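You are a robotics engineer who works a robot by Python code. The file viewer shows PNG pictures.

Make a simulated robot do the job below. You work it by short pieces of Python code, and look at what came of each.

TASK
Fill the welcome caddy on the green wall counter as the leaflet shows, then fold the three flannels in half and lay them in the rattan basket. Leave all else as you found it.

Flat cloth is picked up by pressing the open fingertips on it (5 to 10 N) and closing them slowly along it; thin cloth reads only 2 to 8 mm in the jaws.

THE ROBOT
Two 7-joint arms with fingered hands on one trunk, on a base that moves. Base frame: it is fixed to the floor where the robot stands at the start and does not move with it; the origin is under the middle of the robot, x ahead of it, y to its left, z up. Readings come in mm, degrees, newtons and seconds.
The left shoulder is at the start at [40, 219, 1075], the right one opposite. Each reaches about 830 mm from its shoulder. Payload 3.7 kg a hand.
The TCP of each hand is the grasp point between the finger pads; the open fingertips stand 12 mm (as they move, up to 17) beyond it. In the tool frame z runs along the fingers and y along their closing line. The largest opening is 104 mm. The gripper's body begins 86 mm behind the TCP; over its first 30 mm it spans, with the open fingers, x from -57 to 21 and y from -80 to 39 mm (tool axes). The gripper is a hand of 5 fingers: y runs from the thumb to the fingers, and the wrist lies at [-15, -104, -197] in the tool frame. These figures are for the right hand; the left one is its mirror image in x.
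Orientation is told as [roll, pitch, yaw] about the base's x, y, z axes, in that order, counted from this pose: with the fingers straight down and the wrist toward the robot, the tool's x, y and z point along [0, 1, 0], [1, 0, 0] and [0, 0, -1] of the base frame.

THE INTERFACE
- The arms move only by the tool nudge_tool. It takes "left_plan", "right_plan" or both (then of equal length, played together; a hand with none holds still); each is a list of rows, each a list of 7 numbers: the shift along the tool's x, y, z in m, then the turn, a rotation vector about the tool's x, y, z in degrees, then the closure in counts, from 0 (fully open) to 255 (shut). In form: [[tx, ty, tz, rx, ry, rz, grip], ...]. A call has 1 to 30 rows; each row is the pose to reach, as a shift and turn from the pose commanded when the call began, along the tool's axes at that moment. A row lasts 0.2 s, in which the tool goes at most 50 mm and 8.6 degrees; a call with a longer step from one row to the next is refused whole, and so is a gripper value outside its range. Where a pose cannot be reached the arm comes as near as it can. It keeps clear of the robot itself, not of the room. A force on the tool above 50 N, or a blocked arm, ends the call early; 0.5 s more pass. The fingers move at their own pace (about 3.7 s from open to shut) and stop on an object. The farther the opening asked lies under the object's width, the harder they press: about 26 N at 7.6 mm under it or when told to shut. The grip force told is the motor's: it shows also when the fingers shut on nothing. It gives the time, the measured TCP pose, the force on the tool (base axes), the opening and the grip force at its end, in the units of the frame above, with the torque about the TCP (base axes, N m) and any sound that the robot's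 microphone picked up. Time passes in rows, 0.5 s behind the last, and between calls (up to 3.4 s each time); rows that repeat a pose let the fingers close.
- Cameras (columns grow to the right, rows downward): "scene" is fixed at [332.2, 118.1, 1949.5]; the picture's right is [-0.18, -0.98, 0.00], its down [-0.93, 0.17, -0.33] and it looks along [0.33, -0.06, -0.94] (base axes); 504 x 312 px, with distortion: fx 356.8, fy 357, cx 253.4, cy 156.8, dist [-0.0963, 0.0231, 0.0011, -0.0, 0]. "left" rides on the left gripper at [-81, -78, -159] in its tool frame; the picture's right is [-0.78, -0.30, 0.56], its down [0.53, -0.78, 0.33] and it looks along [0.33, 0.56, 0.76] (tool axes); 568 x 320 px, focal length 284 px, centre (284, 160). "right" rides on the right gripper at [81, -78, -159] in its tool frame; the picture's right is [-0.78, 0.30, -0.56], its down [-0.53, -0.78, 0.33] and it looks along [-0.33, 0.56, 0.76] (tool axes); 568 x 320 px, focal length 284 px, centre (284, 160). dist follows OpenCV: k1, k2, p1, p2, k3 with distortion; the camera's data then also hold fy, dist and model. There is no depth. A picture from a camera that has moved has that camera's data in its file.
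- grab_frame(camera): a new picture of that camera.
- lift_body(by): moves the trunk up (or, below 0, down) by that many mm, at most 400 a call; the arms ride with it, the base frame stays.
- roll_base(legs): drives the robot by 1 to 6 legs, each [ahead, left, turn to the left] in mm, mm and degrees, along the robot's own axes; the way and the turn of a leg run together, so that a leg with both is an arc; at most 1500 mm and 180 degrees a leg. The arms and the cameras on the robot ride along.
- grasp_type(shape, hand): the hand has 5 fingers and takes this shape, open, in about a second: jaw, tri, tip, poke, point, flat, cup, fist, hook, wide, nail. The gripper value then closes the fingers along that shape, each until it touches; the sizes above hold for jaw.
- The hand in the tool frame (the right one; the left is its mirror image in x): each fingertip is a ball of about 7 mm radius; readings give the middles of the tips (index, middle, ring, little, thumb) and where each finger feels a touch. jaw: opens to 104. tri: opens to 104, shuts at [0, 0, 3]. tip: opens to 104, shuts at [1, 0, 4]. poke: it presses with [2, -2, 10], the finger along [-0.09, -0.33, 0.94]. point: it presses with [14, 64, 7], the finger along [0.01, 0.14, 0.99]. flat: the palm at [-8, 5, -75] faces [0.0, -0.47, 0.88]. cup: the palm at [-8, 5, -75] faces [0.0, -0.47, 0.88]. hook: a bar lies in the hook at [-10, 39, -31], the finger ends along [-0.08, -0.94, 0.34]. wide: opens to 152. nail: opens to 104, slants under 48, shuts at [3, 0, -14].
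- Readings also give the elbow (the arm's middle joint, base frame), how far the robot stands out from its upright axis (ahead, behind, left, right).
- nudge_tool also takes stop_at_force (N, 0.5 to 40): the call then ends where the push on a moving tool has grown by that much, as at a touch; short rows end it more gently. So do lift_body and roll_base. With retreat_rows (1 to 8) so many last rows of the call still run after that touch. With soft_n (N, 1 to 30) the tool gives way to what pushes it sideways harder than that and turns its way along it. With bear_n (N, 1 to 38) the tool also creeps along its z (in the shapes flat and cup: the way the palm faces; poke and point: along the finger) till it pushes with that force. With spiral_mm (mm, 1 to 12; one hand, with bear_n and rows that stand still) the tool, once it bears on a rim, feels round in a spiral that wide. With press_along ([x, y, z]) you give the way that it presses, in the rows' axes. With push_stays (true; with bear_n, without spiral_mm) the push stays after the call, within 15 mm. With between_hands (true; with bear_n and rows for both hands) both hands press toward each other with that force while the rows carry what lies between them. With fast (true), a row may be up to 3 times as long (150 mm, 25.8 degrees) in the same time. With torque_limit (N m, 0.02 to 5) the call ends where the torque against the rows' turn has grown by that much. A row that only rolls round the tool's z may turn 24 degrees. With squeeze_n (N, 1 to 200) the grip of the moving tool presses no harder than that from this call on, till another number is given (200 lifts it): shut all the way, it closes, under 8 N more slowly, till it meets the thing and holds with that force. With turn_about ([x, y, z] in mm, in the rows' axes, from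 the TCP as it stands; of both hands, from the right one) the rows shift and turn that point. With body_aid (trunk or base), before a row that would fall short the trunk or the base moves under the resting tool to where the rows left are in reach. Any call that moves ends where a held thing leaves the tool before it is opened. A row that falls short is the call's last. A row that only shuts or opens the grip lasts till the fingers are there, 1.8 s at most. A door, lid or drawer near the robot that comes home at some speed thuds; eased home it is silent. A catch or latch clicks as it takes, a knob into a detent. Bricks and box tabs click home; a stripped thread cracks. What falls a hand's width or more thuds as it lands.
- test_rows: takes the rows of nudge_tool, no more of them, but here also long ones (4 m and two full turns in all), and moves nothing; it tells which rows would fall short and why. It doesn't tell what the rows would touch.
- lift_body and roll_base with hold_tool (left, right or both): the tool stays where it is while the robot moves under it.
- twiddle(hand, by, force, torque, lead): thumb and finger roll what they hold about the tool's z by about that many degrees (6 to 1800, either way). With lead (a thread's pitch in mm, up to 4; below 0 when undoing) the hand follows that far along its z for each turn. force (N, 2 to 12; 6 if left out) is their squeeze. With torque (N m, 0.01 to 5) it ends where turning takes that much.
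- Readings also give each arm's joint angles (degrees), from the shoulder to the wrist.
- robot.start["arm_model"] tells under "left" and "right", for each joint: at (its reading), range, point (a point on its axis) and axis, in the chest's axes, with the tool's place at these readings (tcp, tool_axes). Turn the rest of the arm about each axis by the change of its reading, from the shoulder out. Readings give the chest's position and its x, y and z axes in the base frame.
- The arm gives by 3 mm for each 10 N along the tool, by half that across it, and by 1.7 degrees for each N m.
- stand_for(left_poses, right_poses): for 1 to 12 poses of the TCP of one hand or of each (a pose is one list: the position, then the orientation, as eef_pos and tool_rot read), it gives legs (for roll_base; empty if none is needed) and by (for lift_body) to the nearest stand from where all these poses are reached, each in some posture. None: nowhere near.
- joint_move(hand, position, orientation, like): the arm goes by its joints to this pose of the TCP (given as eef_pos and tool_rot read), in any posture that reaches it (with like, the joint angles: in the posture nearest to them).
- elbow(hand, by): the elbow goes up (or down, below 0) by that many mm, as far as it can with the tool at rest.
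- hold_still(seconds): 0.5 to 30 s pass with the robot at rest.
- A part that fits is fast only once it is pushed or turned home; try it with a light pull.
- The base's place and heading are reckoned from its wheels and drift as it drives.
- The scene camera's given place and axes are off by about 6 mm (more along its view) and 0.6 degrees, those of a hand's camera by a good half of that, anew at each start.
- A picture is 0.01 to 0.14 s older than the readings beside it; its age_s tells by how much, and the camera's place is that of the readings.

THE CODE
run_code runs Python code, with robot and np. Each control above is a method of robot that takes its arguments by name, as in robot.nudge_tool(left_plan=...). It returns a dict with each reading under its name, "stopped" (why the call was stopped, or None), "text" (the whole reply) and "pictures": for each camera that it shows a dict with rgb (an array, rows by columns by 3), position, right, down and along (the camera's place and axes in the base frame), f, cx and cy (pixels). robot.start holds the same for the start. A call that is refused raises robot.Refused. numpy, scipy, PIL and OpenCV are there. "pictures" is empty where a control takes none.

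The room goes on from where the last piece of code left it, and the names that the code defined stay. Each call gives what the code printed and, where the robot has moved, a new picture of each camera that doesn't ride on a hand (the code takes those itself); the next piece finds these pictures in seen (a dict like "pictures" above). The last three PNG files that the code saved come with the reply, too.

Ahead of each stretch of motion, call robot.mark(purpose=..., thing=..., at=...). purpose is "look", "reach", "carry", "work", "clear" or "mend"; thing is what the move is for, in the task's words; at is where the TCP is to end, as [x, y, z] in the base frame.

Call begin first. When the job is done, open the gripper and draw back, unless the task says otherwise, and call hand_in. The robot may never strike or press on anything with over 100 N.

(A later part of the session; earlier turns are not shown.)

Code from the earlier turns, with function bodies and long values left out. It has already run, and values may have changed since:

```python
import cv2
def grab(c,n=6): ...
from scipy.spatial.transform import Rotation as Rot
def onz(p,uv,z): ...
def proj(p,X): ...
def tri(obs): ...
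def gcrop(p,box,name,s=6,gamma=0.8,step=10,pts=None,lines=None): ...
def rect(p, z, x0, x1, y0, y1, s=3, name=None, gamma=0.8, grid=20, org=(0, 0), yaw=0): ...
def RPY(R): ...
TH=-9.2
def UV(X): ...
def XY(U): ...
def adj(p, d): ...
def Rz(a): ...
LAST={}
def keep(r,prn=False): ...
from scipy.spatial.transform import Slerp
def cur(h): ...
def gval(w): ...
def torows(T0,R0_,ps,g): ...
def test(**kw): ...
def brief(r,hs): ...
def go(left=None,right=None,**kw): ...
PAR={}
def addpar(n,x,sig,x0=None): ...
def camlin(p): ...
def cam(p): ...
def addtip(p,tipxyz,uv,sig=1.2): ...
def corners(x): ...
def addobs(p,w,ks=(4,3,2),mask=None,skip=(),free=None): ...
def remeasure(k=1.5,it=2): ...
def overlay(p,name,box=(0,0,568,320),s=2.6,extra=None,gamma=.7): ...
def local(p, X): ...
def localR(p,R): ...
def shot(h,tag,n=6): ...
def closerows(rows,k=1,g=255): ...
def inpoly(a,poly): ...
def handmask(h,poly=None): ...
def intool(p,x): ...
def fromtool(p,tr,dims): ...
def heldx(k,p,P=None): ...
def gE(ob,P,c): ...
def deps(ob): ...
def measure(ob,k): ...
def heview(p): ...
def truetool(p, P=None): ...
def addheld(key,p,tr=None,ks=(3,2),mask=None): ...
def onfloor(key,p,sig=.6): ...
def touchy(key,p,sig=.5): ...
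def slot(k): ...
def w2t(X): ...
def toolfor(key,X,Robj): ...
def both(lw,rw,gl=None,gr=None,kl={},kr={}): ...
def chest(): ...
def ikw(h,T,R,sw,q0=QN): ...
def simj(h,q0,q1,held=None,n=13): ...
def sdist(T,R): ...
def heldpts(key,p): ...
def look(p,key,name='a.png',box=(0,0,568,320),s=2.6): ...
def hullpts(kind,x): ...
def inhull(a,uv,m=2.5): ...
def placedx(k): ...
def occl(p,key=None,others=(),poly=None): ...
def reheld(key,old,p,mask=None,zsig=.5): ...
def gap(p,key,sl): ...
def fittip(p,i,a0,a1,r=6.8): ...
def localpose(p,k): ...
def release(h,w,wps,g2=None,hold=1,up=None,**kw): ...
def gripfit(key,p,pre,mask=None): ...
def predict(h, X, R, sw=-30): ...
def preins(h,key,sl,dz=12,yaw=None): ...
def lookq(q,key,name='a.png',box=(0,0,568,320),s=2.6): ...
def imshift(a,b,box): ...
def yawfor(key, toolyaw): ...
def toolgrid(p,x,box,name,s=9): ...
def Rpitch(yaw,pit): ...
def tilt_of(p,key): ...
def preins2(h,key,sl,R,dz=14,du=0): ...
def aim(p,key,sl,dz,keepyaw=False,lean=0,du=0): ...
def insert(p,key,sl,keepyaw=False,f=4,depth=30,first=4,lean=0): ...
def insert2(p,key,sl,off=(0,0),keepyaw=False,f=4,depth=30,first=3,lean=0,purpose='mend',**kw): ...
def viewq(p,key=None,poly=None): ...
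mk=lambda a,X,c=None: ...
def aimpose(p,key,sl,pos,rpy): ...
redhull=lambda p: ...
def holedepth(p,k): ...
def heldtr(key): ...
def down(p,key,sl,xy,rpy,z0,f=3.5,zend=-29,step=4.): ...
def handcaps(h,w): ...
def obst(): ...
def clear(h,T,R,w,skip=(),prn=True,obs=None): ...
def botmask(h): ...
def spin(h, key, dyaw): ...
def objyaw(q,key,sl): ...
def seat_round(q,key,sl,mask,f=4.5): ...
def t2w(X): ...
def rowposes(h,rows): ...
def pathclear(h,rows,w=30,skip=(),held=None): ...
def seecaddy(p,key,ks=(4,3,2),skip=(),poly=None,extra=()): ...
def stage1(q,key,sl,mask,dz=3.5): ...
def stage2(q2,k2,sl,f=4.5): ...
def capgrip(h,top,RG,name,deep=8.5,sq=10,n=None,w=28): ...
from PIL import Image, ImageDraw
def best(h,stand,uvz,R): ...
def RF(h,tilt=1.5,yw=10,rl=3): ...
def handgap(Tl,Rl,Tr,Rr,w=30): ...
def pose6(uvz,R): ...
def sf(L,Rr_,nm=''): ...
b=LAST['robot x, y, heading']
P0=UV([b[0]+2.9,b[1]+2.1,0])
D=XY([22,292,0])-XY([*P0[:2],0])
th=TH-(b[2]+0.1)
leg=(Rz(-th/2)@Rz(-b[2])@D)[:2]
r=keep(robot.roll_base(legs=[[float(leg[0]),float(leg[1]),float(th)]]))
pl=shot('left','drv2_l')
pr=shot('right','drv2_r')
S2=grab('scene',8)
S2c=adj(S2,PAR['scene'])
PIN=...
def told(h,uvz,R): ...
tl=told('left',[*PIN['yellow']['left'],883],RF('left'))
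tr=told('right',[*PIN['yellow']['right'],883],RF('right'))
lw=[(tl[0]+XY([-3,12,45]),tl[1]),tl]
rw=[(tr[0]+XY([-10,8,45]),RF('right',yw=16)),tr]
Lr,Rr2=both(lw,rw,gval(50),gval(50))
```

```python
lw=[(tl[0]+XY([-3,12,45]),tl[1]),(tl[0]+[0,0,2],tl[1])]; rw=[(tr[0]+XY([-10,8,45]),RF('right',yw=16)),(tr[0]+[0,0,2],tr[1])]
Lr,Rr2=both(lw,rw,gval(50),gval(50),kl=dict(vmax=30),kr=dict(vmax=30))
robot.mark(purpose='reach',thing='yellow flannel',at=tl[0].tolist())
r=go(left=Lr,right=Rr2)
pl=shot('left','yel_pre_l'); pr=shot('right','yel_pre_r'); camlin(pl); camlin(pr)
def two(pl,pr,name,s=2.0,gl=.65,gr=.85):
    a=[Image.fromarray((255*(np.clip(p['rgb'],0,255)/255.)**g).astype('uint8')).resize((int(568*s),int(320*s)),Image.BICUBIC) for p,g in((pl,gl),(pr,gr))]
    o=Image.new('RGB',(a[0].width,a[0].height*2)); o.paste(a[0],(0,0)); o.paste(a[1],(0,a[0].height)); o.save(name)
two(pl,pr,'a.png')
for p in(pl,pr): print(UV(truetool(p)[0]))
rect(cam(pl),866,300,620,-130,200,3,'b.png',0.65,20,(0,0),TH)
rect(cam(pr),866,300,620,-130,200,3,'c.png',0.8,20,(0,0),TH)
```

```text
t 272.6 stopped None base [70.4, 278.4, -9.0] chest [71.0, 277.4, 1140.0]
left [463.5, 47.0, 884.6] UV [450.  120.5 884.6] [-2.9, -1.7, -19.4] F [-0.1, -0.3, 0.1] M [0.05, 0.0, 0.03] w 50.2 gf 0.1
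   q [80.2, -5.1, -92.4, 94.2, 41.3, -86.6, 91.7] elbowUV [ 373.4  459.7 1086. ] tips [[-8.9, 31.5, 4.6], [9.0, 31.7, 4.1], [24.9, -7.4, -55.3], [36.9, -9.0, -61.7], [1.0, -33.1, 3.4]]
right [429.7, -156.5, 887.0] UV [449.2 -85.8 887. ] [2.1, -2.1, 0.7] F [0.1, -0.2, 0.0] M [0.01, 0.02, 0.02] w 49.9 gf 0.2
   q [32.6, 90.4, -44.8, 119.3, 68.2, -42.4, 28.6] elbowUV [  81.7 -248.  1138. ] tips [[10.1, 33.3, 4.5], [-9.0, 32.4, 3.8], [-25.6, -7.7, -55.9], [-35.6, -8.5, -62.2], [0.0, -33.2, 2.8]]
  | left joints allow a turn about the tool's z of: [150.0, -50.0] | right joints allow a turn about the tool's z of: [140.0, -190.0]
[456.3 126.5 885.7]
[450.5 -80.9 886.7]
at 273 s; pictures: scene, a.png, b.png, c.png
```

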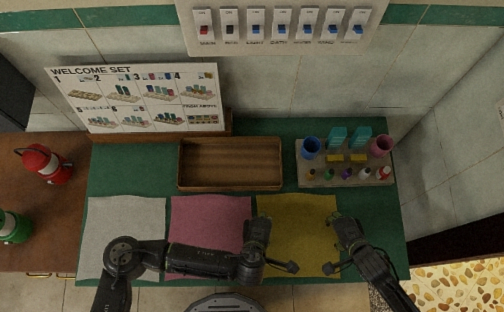

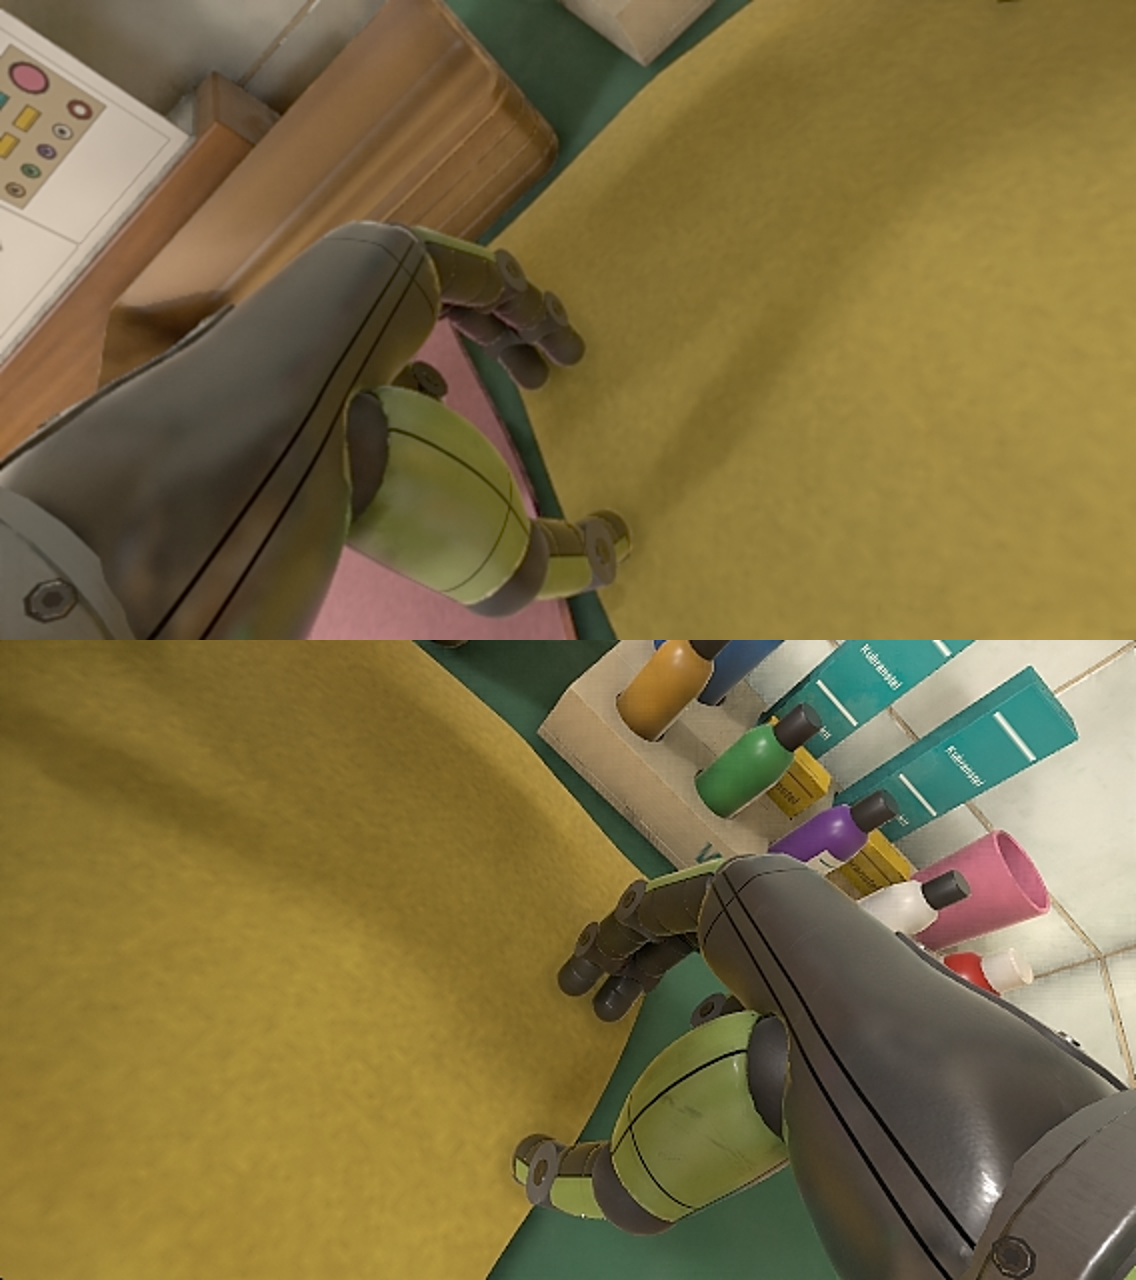

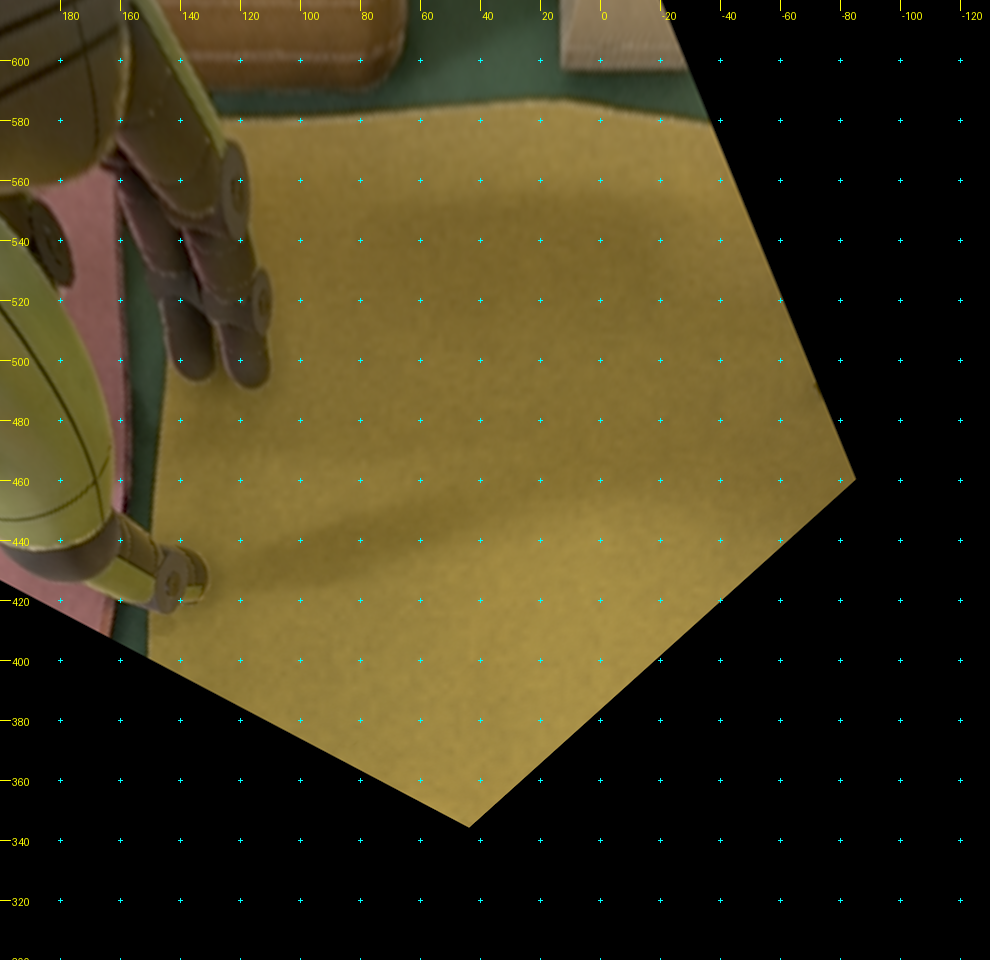

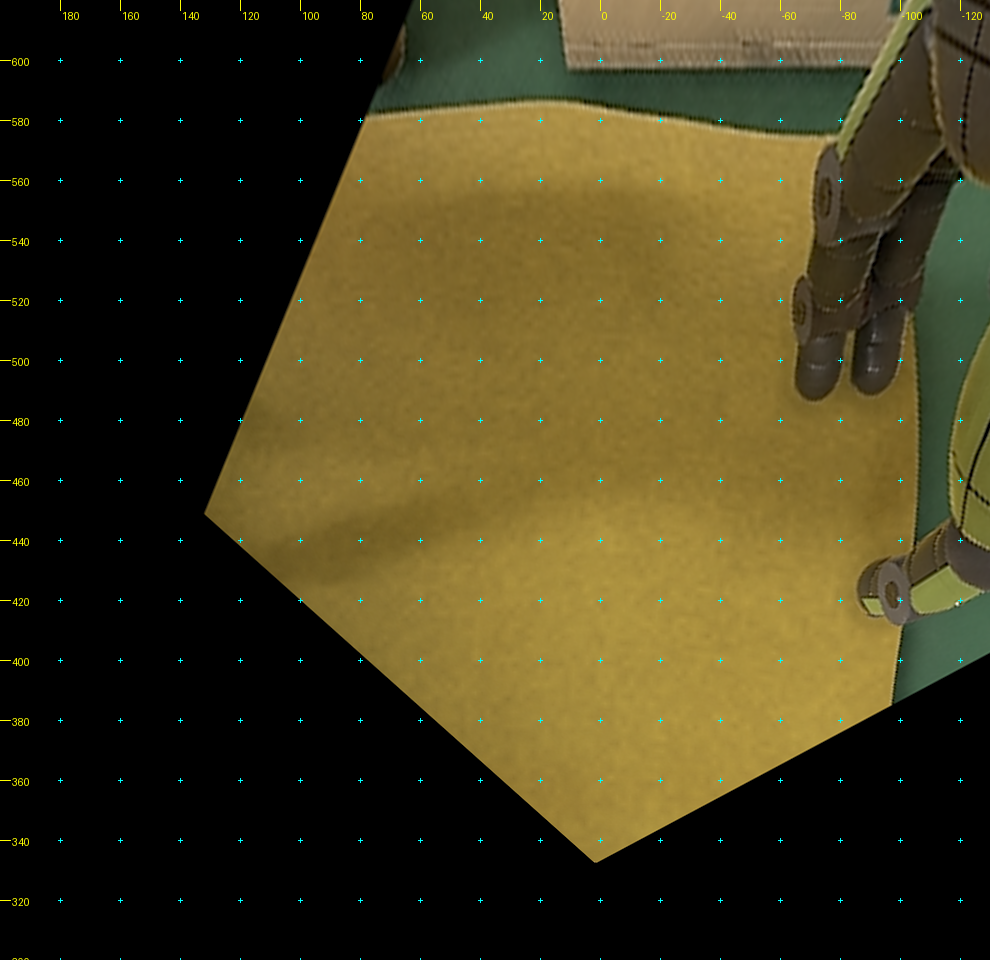

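```python
robot.mark(purpose='work',thing='fold the yellow flannel in half',at=(tl[0]-[0,0,8]).tolist())
g0=gval(50)
rows=[[0,0,0.004,0,0,0,g0]]+[[0,0,0.007,0,0,0,g0]]*4
r=go(left=rows,right=rows,bear_n=7,squeeze_n=20)
print(r['text'])
```

```text
t 274.1 stopped None base [70.4, 278.4, -9.0] chest [69.9, 278.6, 1139.9]
left [463.1, 46.4, 874.3] UV [449.7 119.8 874.3] [-2.9, -1.6, -19.5] F [0.5, 0.8, 7.1] M [0.13, 0.15, 0.0] w 50.6 gf 0.0
   q [78.9, -5.3, -93.1, 93.3, 40.2, -85.7, 91.7] elbowUV [ 372.5  458.4 1079.1] tips [[-8.9, 31.5, 4.6], [9.0, 31.7, 4.1], [24.9, -7.4, -55.3], [36.9, -9.0, -61.7], [1.0, -33.1, 3.4]]
right [430.7, -155.6, 875.5] UV [450.  -84.7 875.5] [2.1, -2.0, 0.7] F [-0.5, -0.1, 8.6] M [-0.03, 0.23, -0.02] w 50.9 gf 0.0
   q [31.7, 89.3, -45.6, 118.4, 66.3, -41.5, 29.2] elbowUV [  85.7 -248.4 1131.9] tips [[10.1, 33.3, 4.5], [-7.6, 31.7, 3.6], [-25.6, -7.7, -55.9], [-35.6, -8.5, -62.2], [0.0, -33.2, 2.8]]
  | left joints allow a turn about the tool's z of: [150.0, -50.0] | right joints allow a turn about the tool's z of: [140.0, -190.0]
clock: 274.1
left_eef_pos: [463.1, 46.4, 874.3]
left_tool_rot: [-2.9, -1.6, -19.5]
left_contact_force: [0.5, 0.8, 7.1]
left_mean force: [0.21, 0.7, 7.46]
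left_ft_torque: [0.13, 0.15, 0.0]
left_grip_width: 50.6
left_gripper_force: 0.0
left_shape: tri
left_fingertips: [[-8.9, 31.5, 4.6], [9.0, 31.7, 4.1], [24.9, -7.4, -55.3], [36.9, -9.0, -61.7], [1.0, -33.1, 3.4]]
left_joint angles: [78.9, -5.3, -93.1, 93.3, 40.2, -85.7, 91.7]
left_elbow: [441.0, 392.9, 1079.1]
right_eef_pos: [430.7, -155.6, 875.5]
right_tool_rot: [2.1, -2.0, 0.7]
right_contact_force: [-0.5, -0.1, 8.6]
right_mean force: [-0.56, -0.33, 6.92]
right_ft_torque: [-0.03, 0.23, -0.02]
right_grip_width: 50.9
right_gripper_force: 0.0
right_shape: tri
right_fingertips: [[10.1, 33.3, 4.5], [-7.6, 31.7, 3.6], [-25.6, -7.7, -55.9], [-35.6, -8.5, -62.2], [0.0, -33.2, 2.8]]
right_joint angles: [31.7, 89.3, -45.6, 118.4, 66.3, -41.5, 29.2]
right_elbow: [44.9, -258.9, 1131.9]
left joints allow a turn about the tool's z of: [150.0, -50.0]
right joints allow a turn about the tool's z of: [140.0, -190.0]
trunk travel left (down, up): [-377.0, 94.0]
robot x, y, heading: [70.4, 278.4, -9.0]
stands out: [500.0, 360.0, 280.0, 600.0]
chest position: [69.9, 278.6, 1139.9]
chest axes: [[0.9871, -0.1602, -0.0002], [0.1602, 0.9871, 0.0016], [-0.0001, -0.0016, 1.0]]
at 274 s; pictures: scene
```

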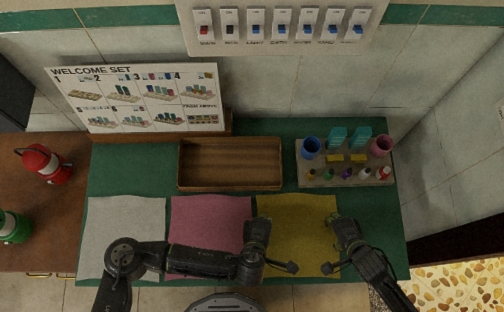

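```python
gs=[g0]+[gval(w) for w in(46,42,38,34,30,26,22,18,14,9)]+[255]*3
rows=[[0,0,0,0.9,0,0,g] for g in gs]
r=go(left=rows,right=rows,bear_n=7,squeeze_n=20)
pl=shot('left','yel_pin_l'); pr=shot('right','yel_pin_r'); two(pl,pr,'a.png')
```

```text
t 280.8 stopped None base [70.4, 278.4, -9.0] chest [70.4, 278.5, 1139.9]
left [464.8, 45.8, 871.7] UV [451.5 119.5 871.7] [-3.2, -1.0, -19.5] F [1.6, 0.5, 7.4] M [-0.01, -0.06, 0.04] w 9.6 gf 20.2
   q [78.5, -5.2, -92.8, 92.6, 40.4, -85.2, 91.1] elbowUV [ 371.6  458.4 1076.8] tips [[-9.0, 12.5, 3.2], [9.3, 9.7, 2.6], [25.6, -4.2, -64.4], [37.3, -5.7, -71.2], [-1.8, -4.0, 0.0]]
right [431.8, -155.2, 873.7] UV [451.1 -84.2 873.7] [2.2, -1.7, 0.8] F [1.5, -0.1, 6.9] M [-0.02, -0.04, 0.04] w 9.9 gf 19.4
   q [31.7, 88.8, -45.4, 118.1, 66.6, -42.0, 28.6] elbowUV [  86.8 -248.1 1129.9] tips [[7.5, 11.3, 2.7], [-7.9, 10.2, 2.7], [-25.2, -3.5, -65.0], [-37.1, -4.7, -70.3], [1.0, -8.6, 1.1]]
  | left joints allow a turn about the tool's z of: [140.0, -50.0] | right joints allow a turn about the tool's z of: [140.0, -190.0]
at 281 s; pictures: scene, a.png
```

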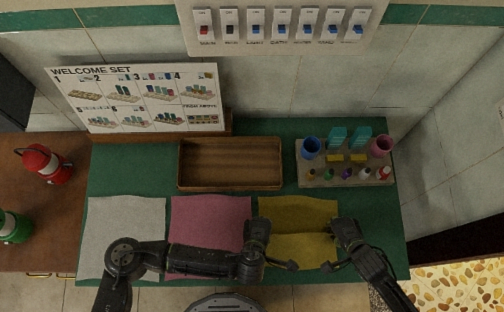

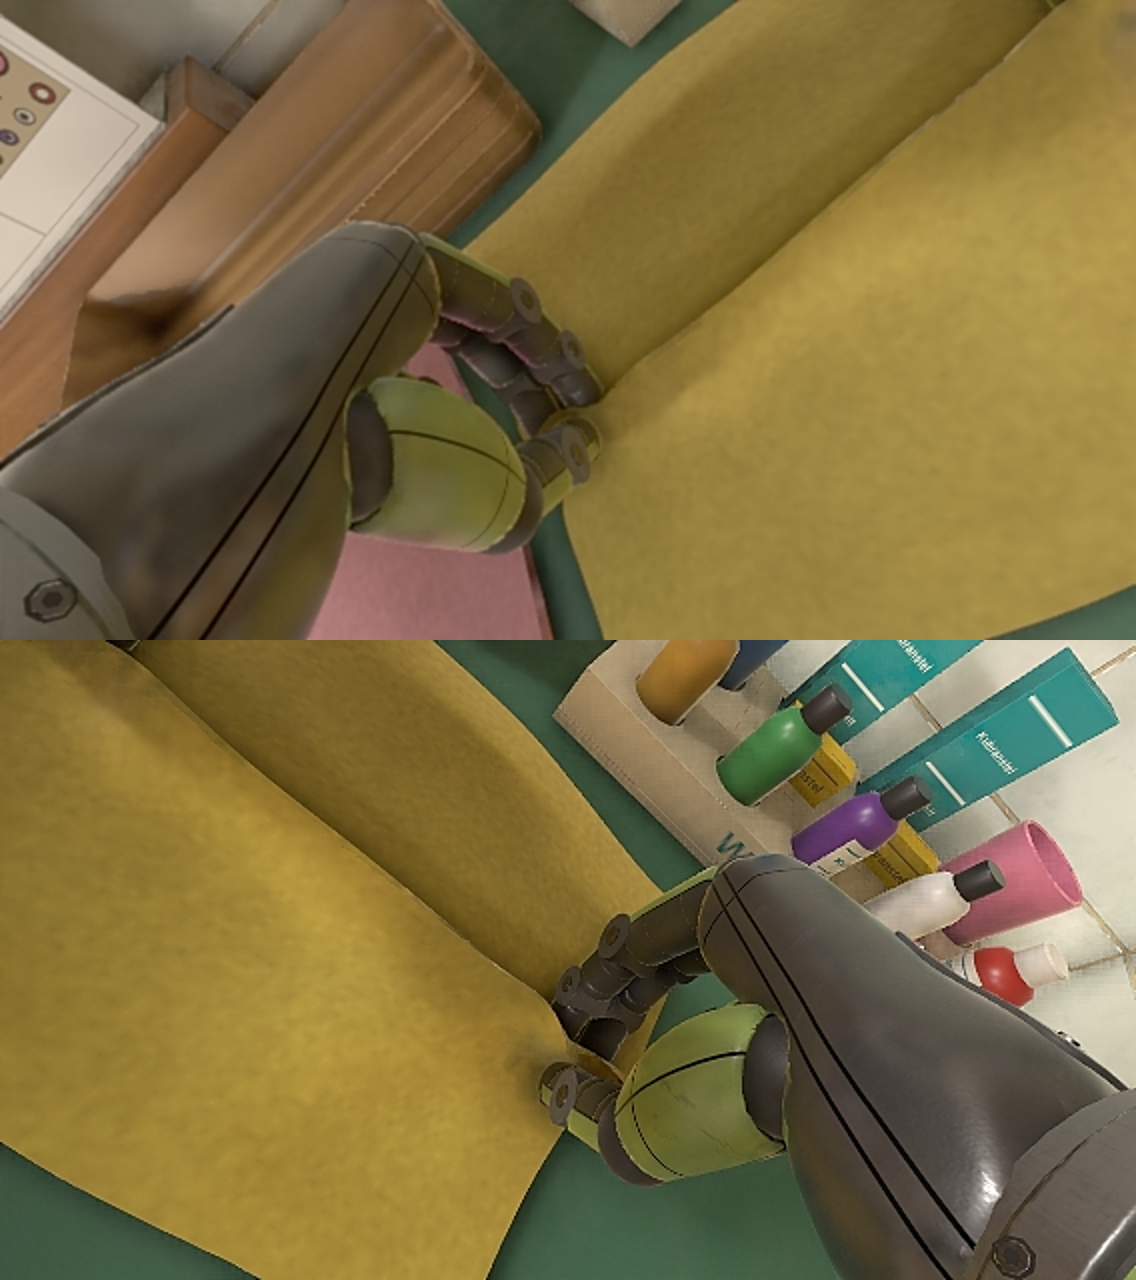

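```python
camlin(pl); camlin(pr)
for p in(pl,pr): print(UV(truetool(p)[0]))
S3=adj(grab('scene',6),PAR['scene'])
rect(S3,866,300,620,-130,200,3,'a.png',0.65,20,(0,0),TH)
a=rect(cam(pl),866,300,620,-130,200,2.4,None,0.65,20,(0,0),TH); b=rect(cam(pr),866,300,620,-130,200,2.4,None,0.8,20,(0,0),TH)
def side(ims,name):
    o=Image.new('RGB',(sum(i.width for i in ims),max(i.height for i in ims))); x=0
    for i in ims: o.paste(i,(x,0)); x+=i.width
    o.save(name)
side([a,b],'b.png')
def crop(p,box,s,g): return Image.fromarray((255*(np.clip(p['rgb'],0,255)/255.)**g).astype('uint8')).crop(box).resize((int((box[2]-box[0])*s),int((box[3]-box[1])*s)),Image.BICUBIC)
side([crop(pl,(235,155,345,265),7,.55),crop(pr,(235,155,345,265),7,.7)],'c.png')
```

```text
[457.7 125.5 873. ]
[452.1 -79.4 873.5]
at 281 s; pictures: a.png, b.png, c.png
```

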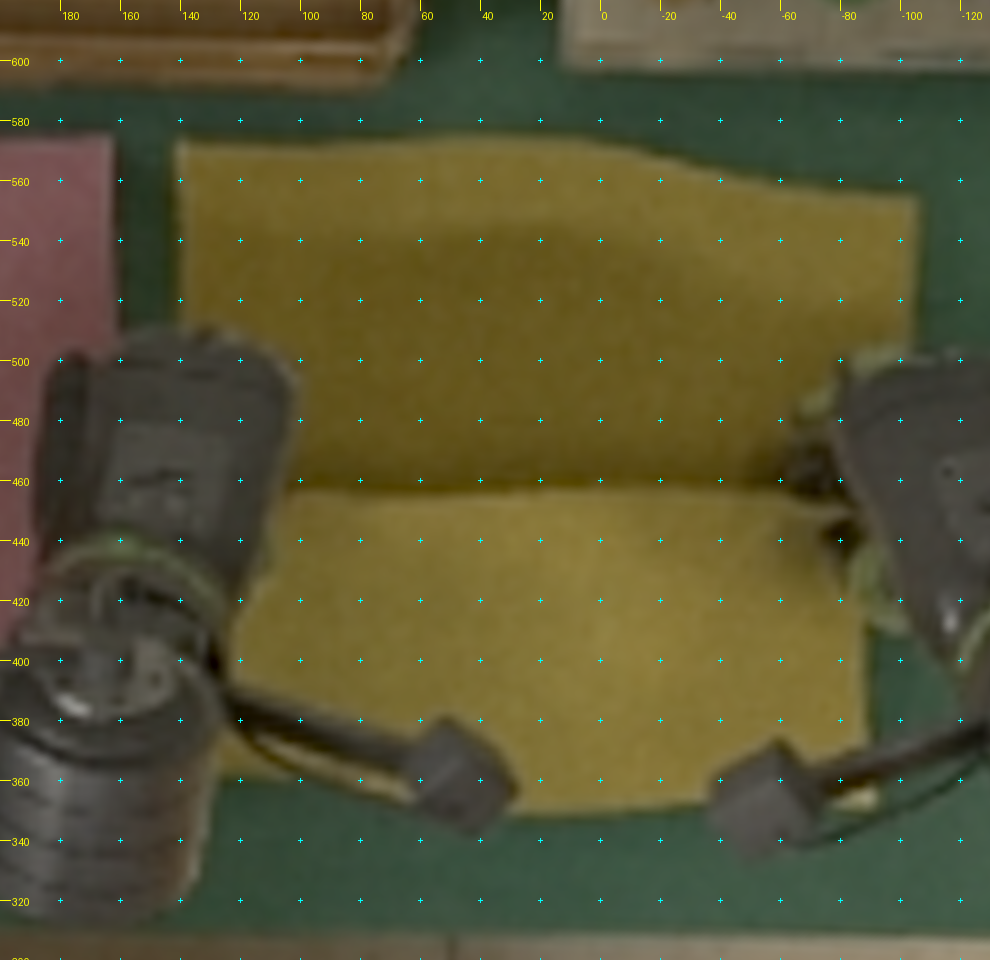

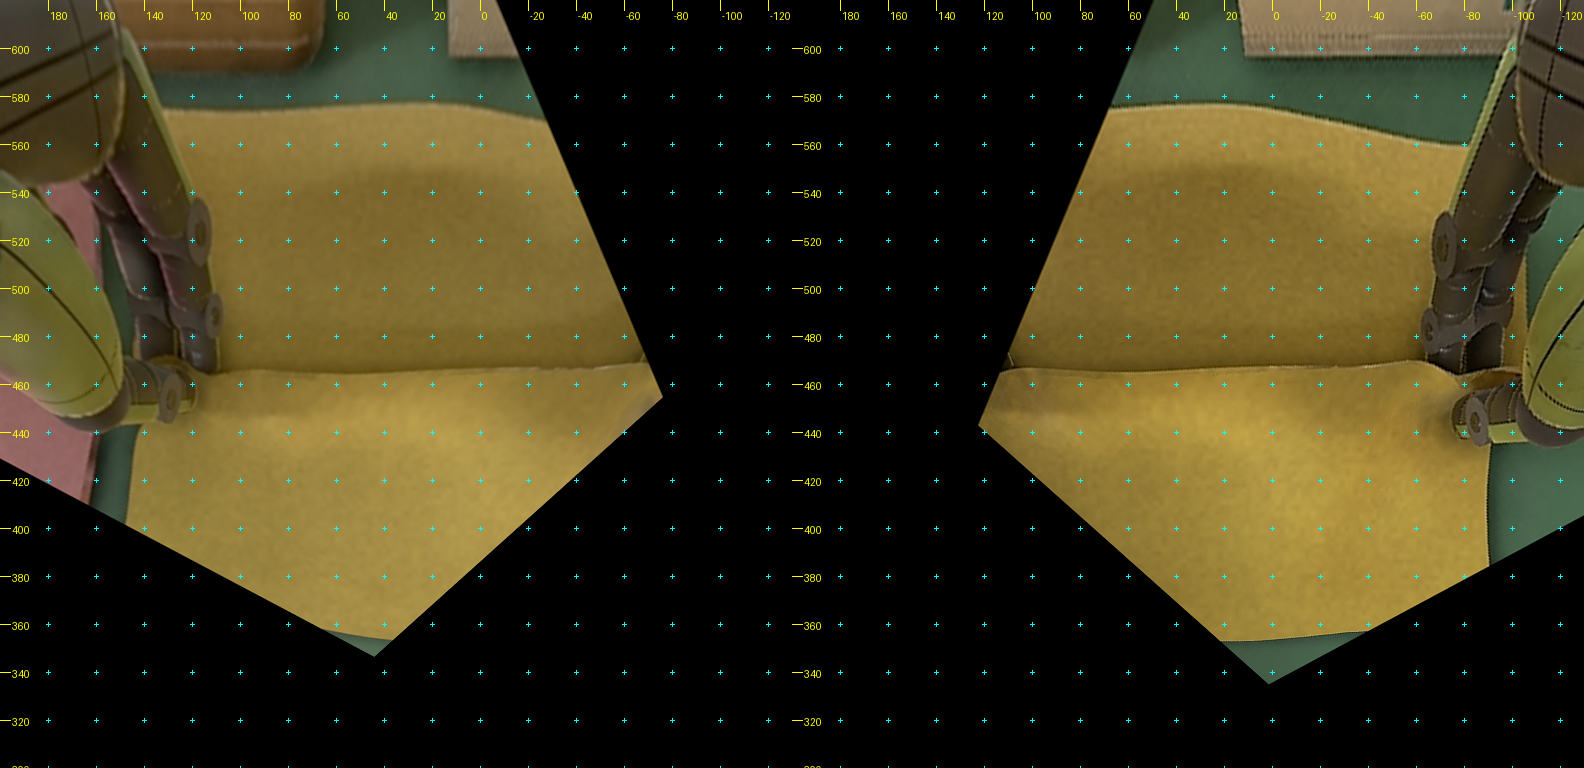

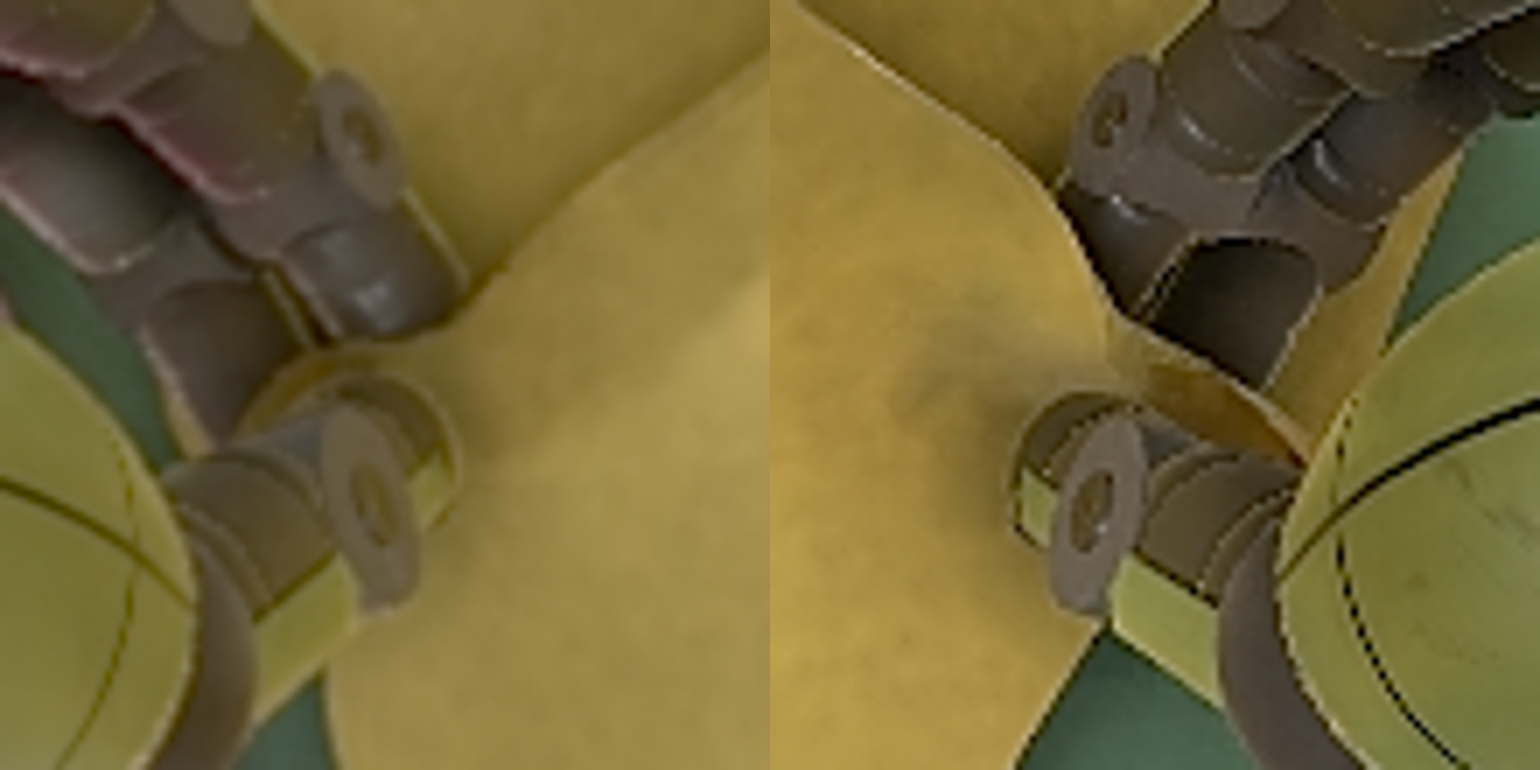

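```python
def carry(wps,half,g=255,skew=1.0,**kw):
    # wps: list of (u,v,z,tilt) of the middle between the hands (true frame)
    L=[told('left',[u+skew,v+half,z],RF('left',t)) for u,v,z,t in wps]; R_=[told('right',[u-skew,v-half,z],RF('right',t)) for u,v,z,t in wps]
    return L,R_
def bothsync(L,R_,g,n=None,vmax=30,rad=35,wmax=6):
    # same timing for both hands: the path is made for the middle and the offsets are interpolated
    Tl,Rl=cur('left'); Tr,Rr=cur('right')
    Pl=np.array([Tl]+[a[0] for a in L]); Pr=np.array([Tr]+[a[0] for a in R_]); rl=Rot.from_matrix(np.array([Rl]+[a[1] for a in L])); rr=Rot.from_matrix(np.array([Rr]+[a[1] for a in R_]))
    dl=np.maximum(np.linalg.norm(np.diff(Pl,axis=0),axis=1),np.linalg.norm(np.diff(Pr,axis=0),axis=1))
    da=np.degrees(np.maximum((rl[1:]*rl[:-1].inv()).magnitude(),(rr[1:]*rr[:-1].inv()).magnitude()))
    vm=np.broadcast_to(np.array(vmax,float),dl.shape)
    s=np.r_[0,np.cumsum(np.maximum(np.maximum(dl/vm,da/wmax),1e-3))]; N=max(int(np.ceil(s[-1]+1.5)),2,n or 0)
    t=np.arange(1,N+1); w=np.minimum(1,np.minimum(t/2.6,(N+1-t)/2.6)); u=np.cumsum(w); u=u/u[-1]*s[-1]
    out=[]
    for P,r_,T0,R0_ in((Pl,rl,Tl,Rl),(Pr,rr,Tr,Rr)):
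        lin=lambda x:np.c_[[np.interp(x,s,P[:,k]) for k in range(3)]].T; sl=Slerp(s,r_); ps=[]
        for x in u:
            hw=max(min(rad/np.mean(vm)*0.7,x,s[-1]-x),0); ps.append((lin(np.linspace(x-hw,x+hw,9)).mean(0),sl([min(x,s[-1])])[0].as_matrix()))
        out.append(torows(T0,R0_,ps,g))
    return out
def showpath(Lr,Rr2):
    A=rowposes('left',Lr); B=rowposes('right',Rr2)
    for a,b in zip(A,B): print(np.round(UV((a[0]+b[0])/2)).tolist(),round(np.linalg.norm(a[0]-b[0]),1),round(handgap(*a,*b,10)),end=' | ')
    print()
Tl,Rl=cur('left'); Tr,Rr=cur('right'); print(np.linalg.norm(Tl-Tr))
HALF=102.0
L,R_=carry([(470,40,1005,2),(545,224,1030,4)],HALF)
L=[(Tl+[0,0,105],Rl)]+L; R_=[(Tr+[0,0,105],Rr)]+R_
Lr,Rr2=bothsync(L,R_,255,vmax=[20,28,32]); showpath(Lr,Rr2); _=test(left=Lr,right=Rr2)
```

```text
203.70076092150467
[451.0, 18.0, 880.0] 203.7 31 | [451.0, 18.0, 895.0] 203.7 31 | [451.0, 18.0, 914.0] 203.7 31 | [451.0, 18.0, 934.0] 203.7 31 | [451.0, 18.0, 953.0] 203.7 31 | [453.0, 19.0, 972.0] 203.6 31 | [460.0, 28.0, 991.0] 203.2 31 | [471.0, 47.0, 1004.0] 202.7 31 | [482.0, 73.0, 1010.0] 202.4 31 | [494.0, 102.0, 1014.0] 202.2 31 | [506.0, 130.0, 1018.0] 201.9 30 | [517.0, 158.0, 1022.0] 201.7 30 | [529.0, 186.0, 1025.0] 201.5 30 | [538.0, 208.0, 1028.0] 201.3 30 | [542.0, 219.0, 1030.0] 201.2 30 | 
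every row is in reach
left fingertips at the last pose, as now bent (base frame): [[593.0, 215.0, 1023.0], [597.0, 233.0, 1023.0], [586.0, 257.0, 1089.0], [588.0, 269.0, 1094.0], [581.0, 227.0, 1025.0]]
right fingertips at the last pose, as now bent (base frame): [[567.0, 37.0, 1025.0], [567.0, 21.0, 1024.0], [547.0, 1.0, 1090.0], [546.0, -11.0, 1094.0], [548.0, 30.0, 1025.0]]
at 281 s; pictures: scene
```

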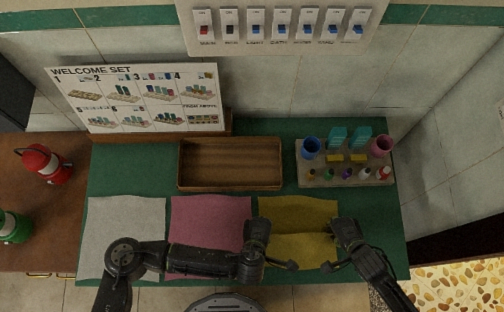

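```python
robot.mark(purpose='carry',thing='fold the yellow flannel in half and take it to the rattan basket',at=L[-1][0].tolist())
r=go(left=Lr,right=Rr2)
pl=shot('left','yel_up_l'); pr=shot('right','yel_up_r'); two(pl,pr,'a.png')
S3=grab('scene',6); crop(S3,(140,110,340,290),6,.7).save('b.png')
```

```text
t 285.1 stopped None base [70.4, 278.4, -9.0] chest [72.6, 279.3, 1140.2]
left [585.0, 228.2, 1025.5] UV [ 541.   318.8 1025.5] [-2.5, -3.9, -19.8] F [-0.2, -0.3, -0.1] M [0.04, -0.02, 0.04] w 7.0 gf 19.9
   q [94.5, 28.9, -81.3, 106.7, 59.9, -81.2, 68.6] elbowUV [ 350.5  643.4 1165.9] tips [[-8.2, 10.7, 4.5], [9.1, 7.0, 2.2], [25.6, -4.2, -64.4], [37.3, -5.7, -71.2], [-1.8, -4.0, 0.0]]
right [556.1, 29.2, 1026.7] UV [ 544.3  117.7 1026.7] [2.2, -4.2, 0.2] F [-0.4, 0.1, -0.1] M [-0.02, -0.05, -0.01] w 7.0 gf 20.2
   q [67.6, 42.1, -45.4, 112.7, 53.8, -93.0, 43.8] elbowUV [ 296.1 -133.3 1059.9] tips [[9.1, 10.1, 4.0], [-10.5, 10.0, 3.4], [-25.2, -3.5, -65.0], [-37.1, -4.7, -70.3], [0.1, -8.1, 2.8]]
  | left joints allow a turn about the tool's z of: [150.0, -150.0] | right joints allow a turn about the tool's z of: [150.0, -190.0]
at 286 s; pictures: scene, a.png, b.png
```

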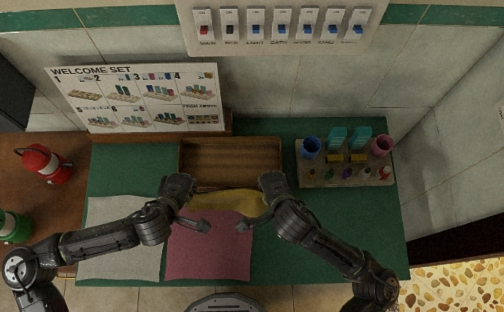

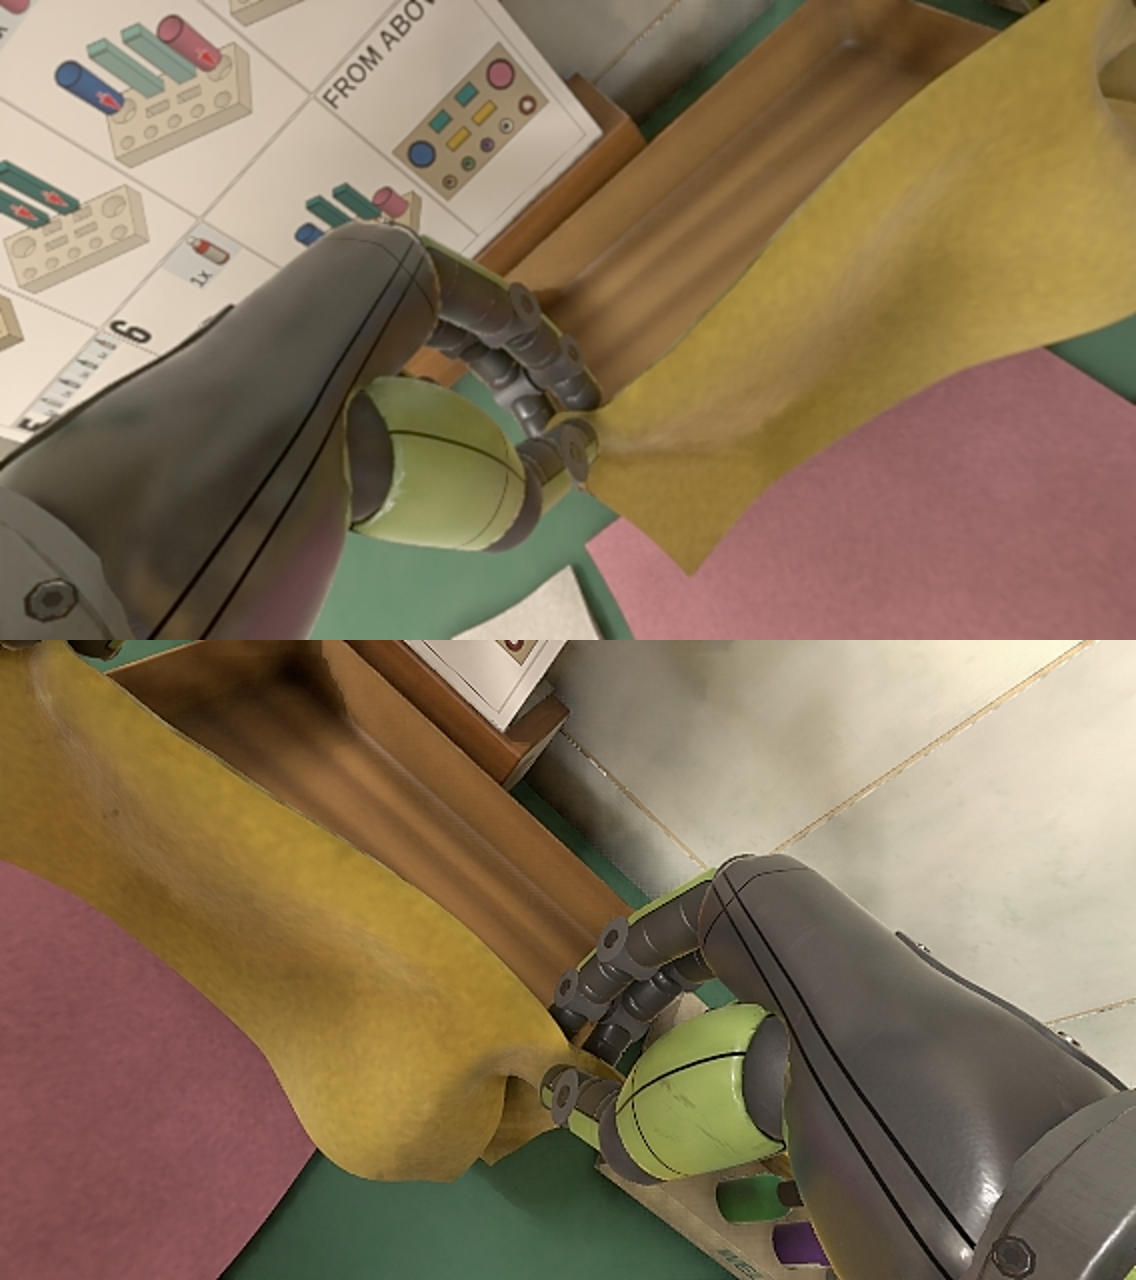

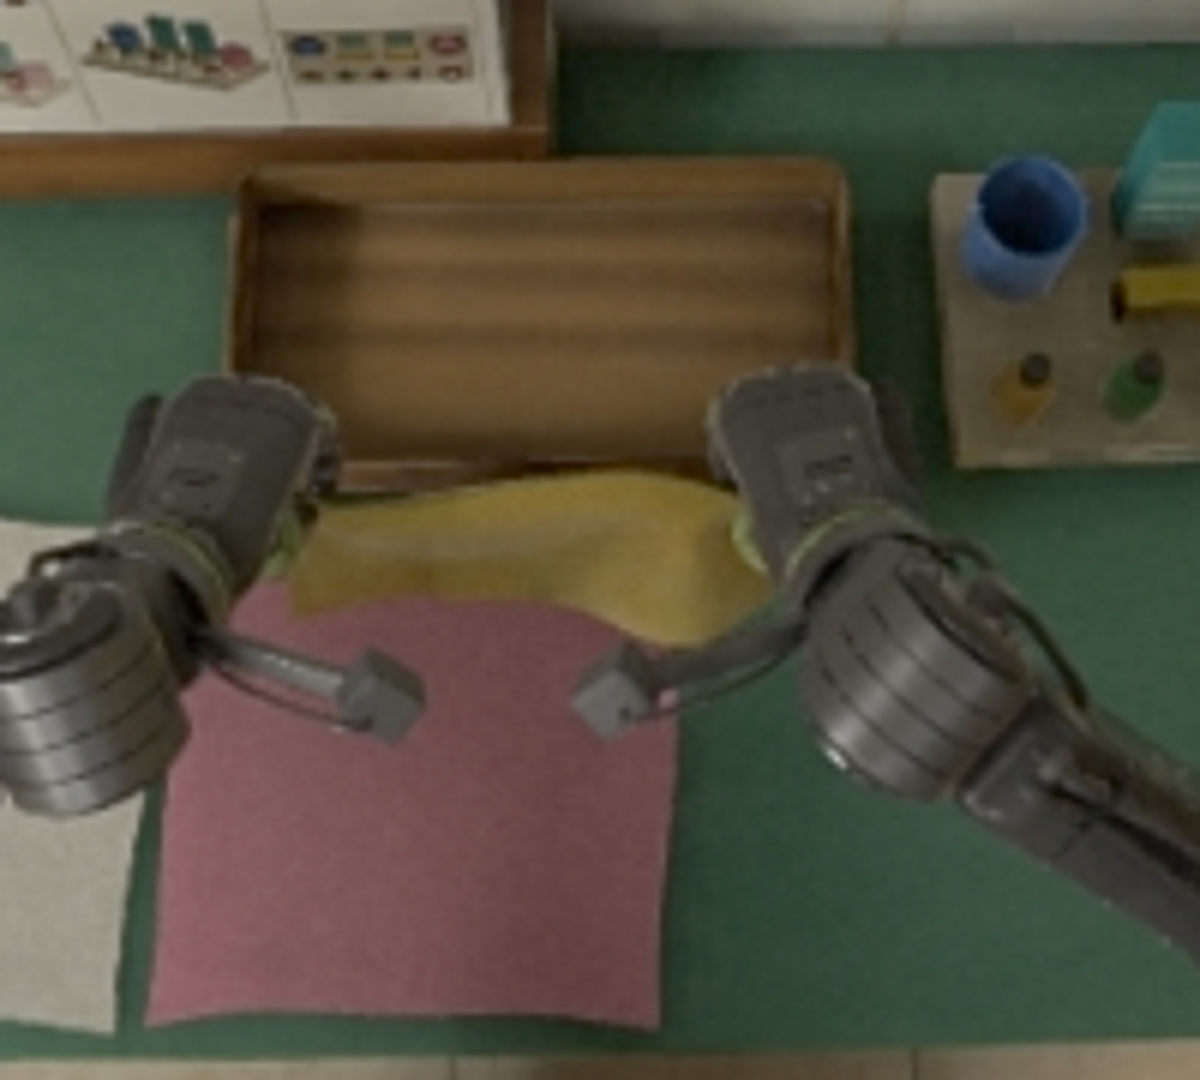

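```python
camlin(pl); camlin(pr); S3c=adj(S3,PAR['scene'])
print('near-left corner',[np.round(UV(x),0) if i==0 else x for i,x in enumerate(tri([(cam(pl),(346,287.5)),(S3c,(189.5,212.5))]))])
for p in(pl,pr): print(UV(truetool(p)[0]))
def boxd(P,lo,hi): return np.linalg.norm(np.maximum(np.maximum(np.array(lo)-P,P-np.array(hi)),0),axis=1)
def basketclear(h,T,R,w):
    S_=handcaps(h,w); P=UV(S_[:,:3]@R.T+T); r=S_[:,3]
    res={'far':boxd(P,[750,66,860],[756,382,917]),'near':boxd(P,[590,66,860],[597,382,917]),'left':boxd(P,[590,375,860],[756,382,917]),'right':boxd(P,[590,66,860],[756,73,917]),'stand':boxd(P,[756,220,860],[846,720,935])}
    lf=np.where(P[:,1]>205,(767+(P[:,2]-940)*20/140-P[:,0])*.99,999); res['leaflet']=np.where(P[:,2]>930,lf,999)
    return {k:round(float((v-r).min()),1) for k,v in res.items()}
for w in(7,24):
    print(w,basketclear('left',XY([707,326,889]),RF('left',22),w),basketclear('right',XY([705,122,889]),RF('right',22),w))
L,R_=carry([(590,224,1000,8),(640,224,972,14),(682,224,930,19),(706,224,890,22)],103.5)
Lr,Rr2=bothsync(L,R_,255,vmax=[22,20,17,13],rad=20); showpath(Lr,Rr2); _=test(left=Lr,right=Rr2)
```

```text
Traceback (most recent call last):
  File "code115", line 2, in <module>
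    print('near-left corner',[np.round(UV(x),0) if i==0 else x for i,x in enumerate(tri([(cam(pl),(346,287.5)),(S3c,(189.5,212.5))]))])
                                                                                    ~~~^^^^^^^^^^^^^^^^^^^^^^^^^^^^^^^^^^^^^^^^^^^^^
  File "code3", line 21, in tri
    A=np.zeros((3,3)); b=np.zeros(3); rs=[ray(p,uv) for p,uv in obs]
                                          ~~~^^^^^^
TypeError: 'numpy.ndarray' object is not callable
at 286 s; pictures: none, as the robot has not moved
```

```python
def ray(p,uv):
    if 'dist' in p:
        K=np.array([[p['f'],0,p['cx']],[0,p.get('fy',p['f']),p['cy']],[0,0,1.]])
        x,y=cv2.undistortPoints(np.array([[uv]],float),K,np.array(p['dist'],float))[0,0]
    else: x,y=(uv[0]-p['cx'])/p['f'],(uv[1]-p['cy'])/p['f']
    v=x*np.array(p['right'])+y*np.array(p['down'])+np.array(p['along']); return np.array(p['position'],float),v/np.linalg.norm(v)
print(proj(S3c,onz(S3c,(100,50),900)[None]),proj(cam(pl),onz(cam(pl),(100,50),900)[None]))
print('near-left corner',[np.round(UV(x),0) if i==0 else x for i,x in enumerate(tri([(cam(pl),(346,287.5)),(S3c,(189.5,212.5))]))])
for p in(pl,pr): print(UV(truetool(p)[0]))
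def boxd(P,lo,hi): return np.linalg.norm(np.maximum(np.maximum(np.array(lo)-P,P-np.array(hi)),0),axis=1)
def basketclear(h,T,R,w):
    S_=handcaps(h,w); P=UV(S_[:,:3]@R.T+T); r=S_[:,3]
    res={'far':boxd(P,[750,66,860],[756,382,917]),'near':boxd(P,[590,66,860],[597,382,917]),'left':boxd(P,[590,375,860],[756,382,917]),'right':boxd(P,[590,66,860],[756,73,917]),'stand':boxd(P,[756,220,860],[846,720,935])}
    lf=np.where(P[:,1]>205,(767+(P[:,2]-940)*20/140-P[:,0])*.99,999); res['leaflet']=np.where(P[:,2]>930,lf,999)
    return {k:round(float((v-r).min()),1) for k,v in res.items()}
for w in(7,24):
    print(w,basketclear('left',XY([707,326,889]),RF('left',22),w),basketclear('right',XY([705,122,889]),RF('right',22),w))
L,R_=carry([(590,224,1000,8),(640,224,972,14),(682,224,930,19),(706,224,890,22)],103.5)
Lr,Rr2=bothsync(L,R_,255,vmax=[22,20,17,13],rad=20); showpath(Lr,Rr2); _=test(left=Lr,right=Rr2)
```

```text
[[100.  50.]] [[100.  50.]]
near-left corner [array([511., 339., 941.]), [0.3, 0.3]]
[ 545.5  325.2 1027. ]
[ 545.1  121.5 1025.9]
7 {'far': 8.5, 'near': 36.3, 'left': 10.6, 'right': 194.1, 'stand': 9.3, 'leaflet': 18.7} {'far': 10.2, 'near': 34.9, 'left': 194.5, 'right': 10.6, 'stand': 84.1, 'leaflet': 951.0}
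24 {'far': 5.1, 'near': 36.3, 'left': 10.6, 'right': 194.1, 'stand': 5.8, 'leaflet': 15.5} {'far': 6.8, 'near': 34.9, 'left': 194.5, 'right': 10.6, 'stand': 82.0, 'leaflet': 951.0}
[550.0, 218.0, 1022.0] 201.6 29 | [564.0, 218.0, 1013.0] 202.6 31 | [583.0, 218.0, 1002.0] 203.7 32 | [601.0, 218.0, 992.0] 204.1 33 | [618.0, 218.0, 982.0] 204.0 33 | [635.0, 218.0, 972.0] 204.0 33 | [648.0, 218.0, 961.0] 203.9 33 | [660.0, 218.0, 949.0] 203.9 32 | [672.0, 218.0, 936.0] 203.9 32 | [682.0, 218.0, 925.0] 203.8 32 | [689.0, 218.0, 914.0] 203.8 32 | [695.0, 218.0, 902.0] 203.8 32 | [701.0, 218.0, 894.0] 203.8 32 | [703.0, 218.0, 889.0] 203.8 32 | 
every row is in reach
left fingertips at the last pose, as now bent (base frame): [[752.0, 192.0, 888.0], [755.0, 209.0, 889.0], [726.0, 236.0, 947.0], [726.0, 248.0, 952.0], [741.0, 202.0, 887.0]]
right fingertips at the last pose, as now bent (base frame): [[724.0, 12.0, 890.0], [724.0, -7.0, 891.0], [685.0, -22.0, 949.0], [683.0, -34.0, 954.0], [707.0, 2.0, 885.0]]
at 286 s; pictures: scene
```

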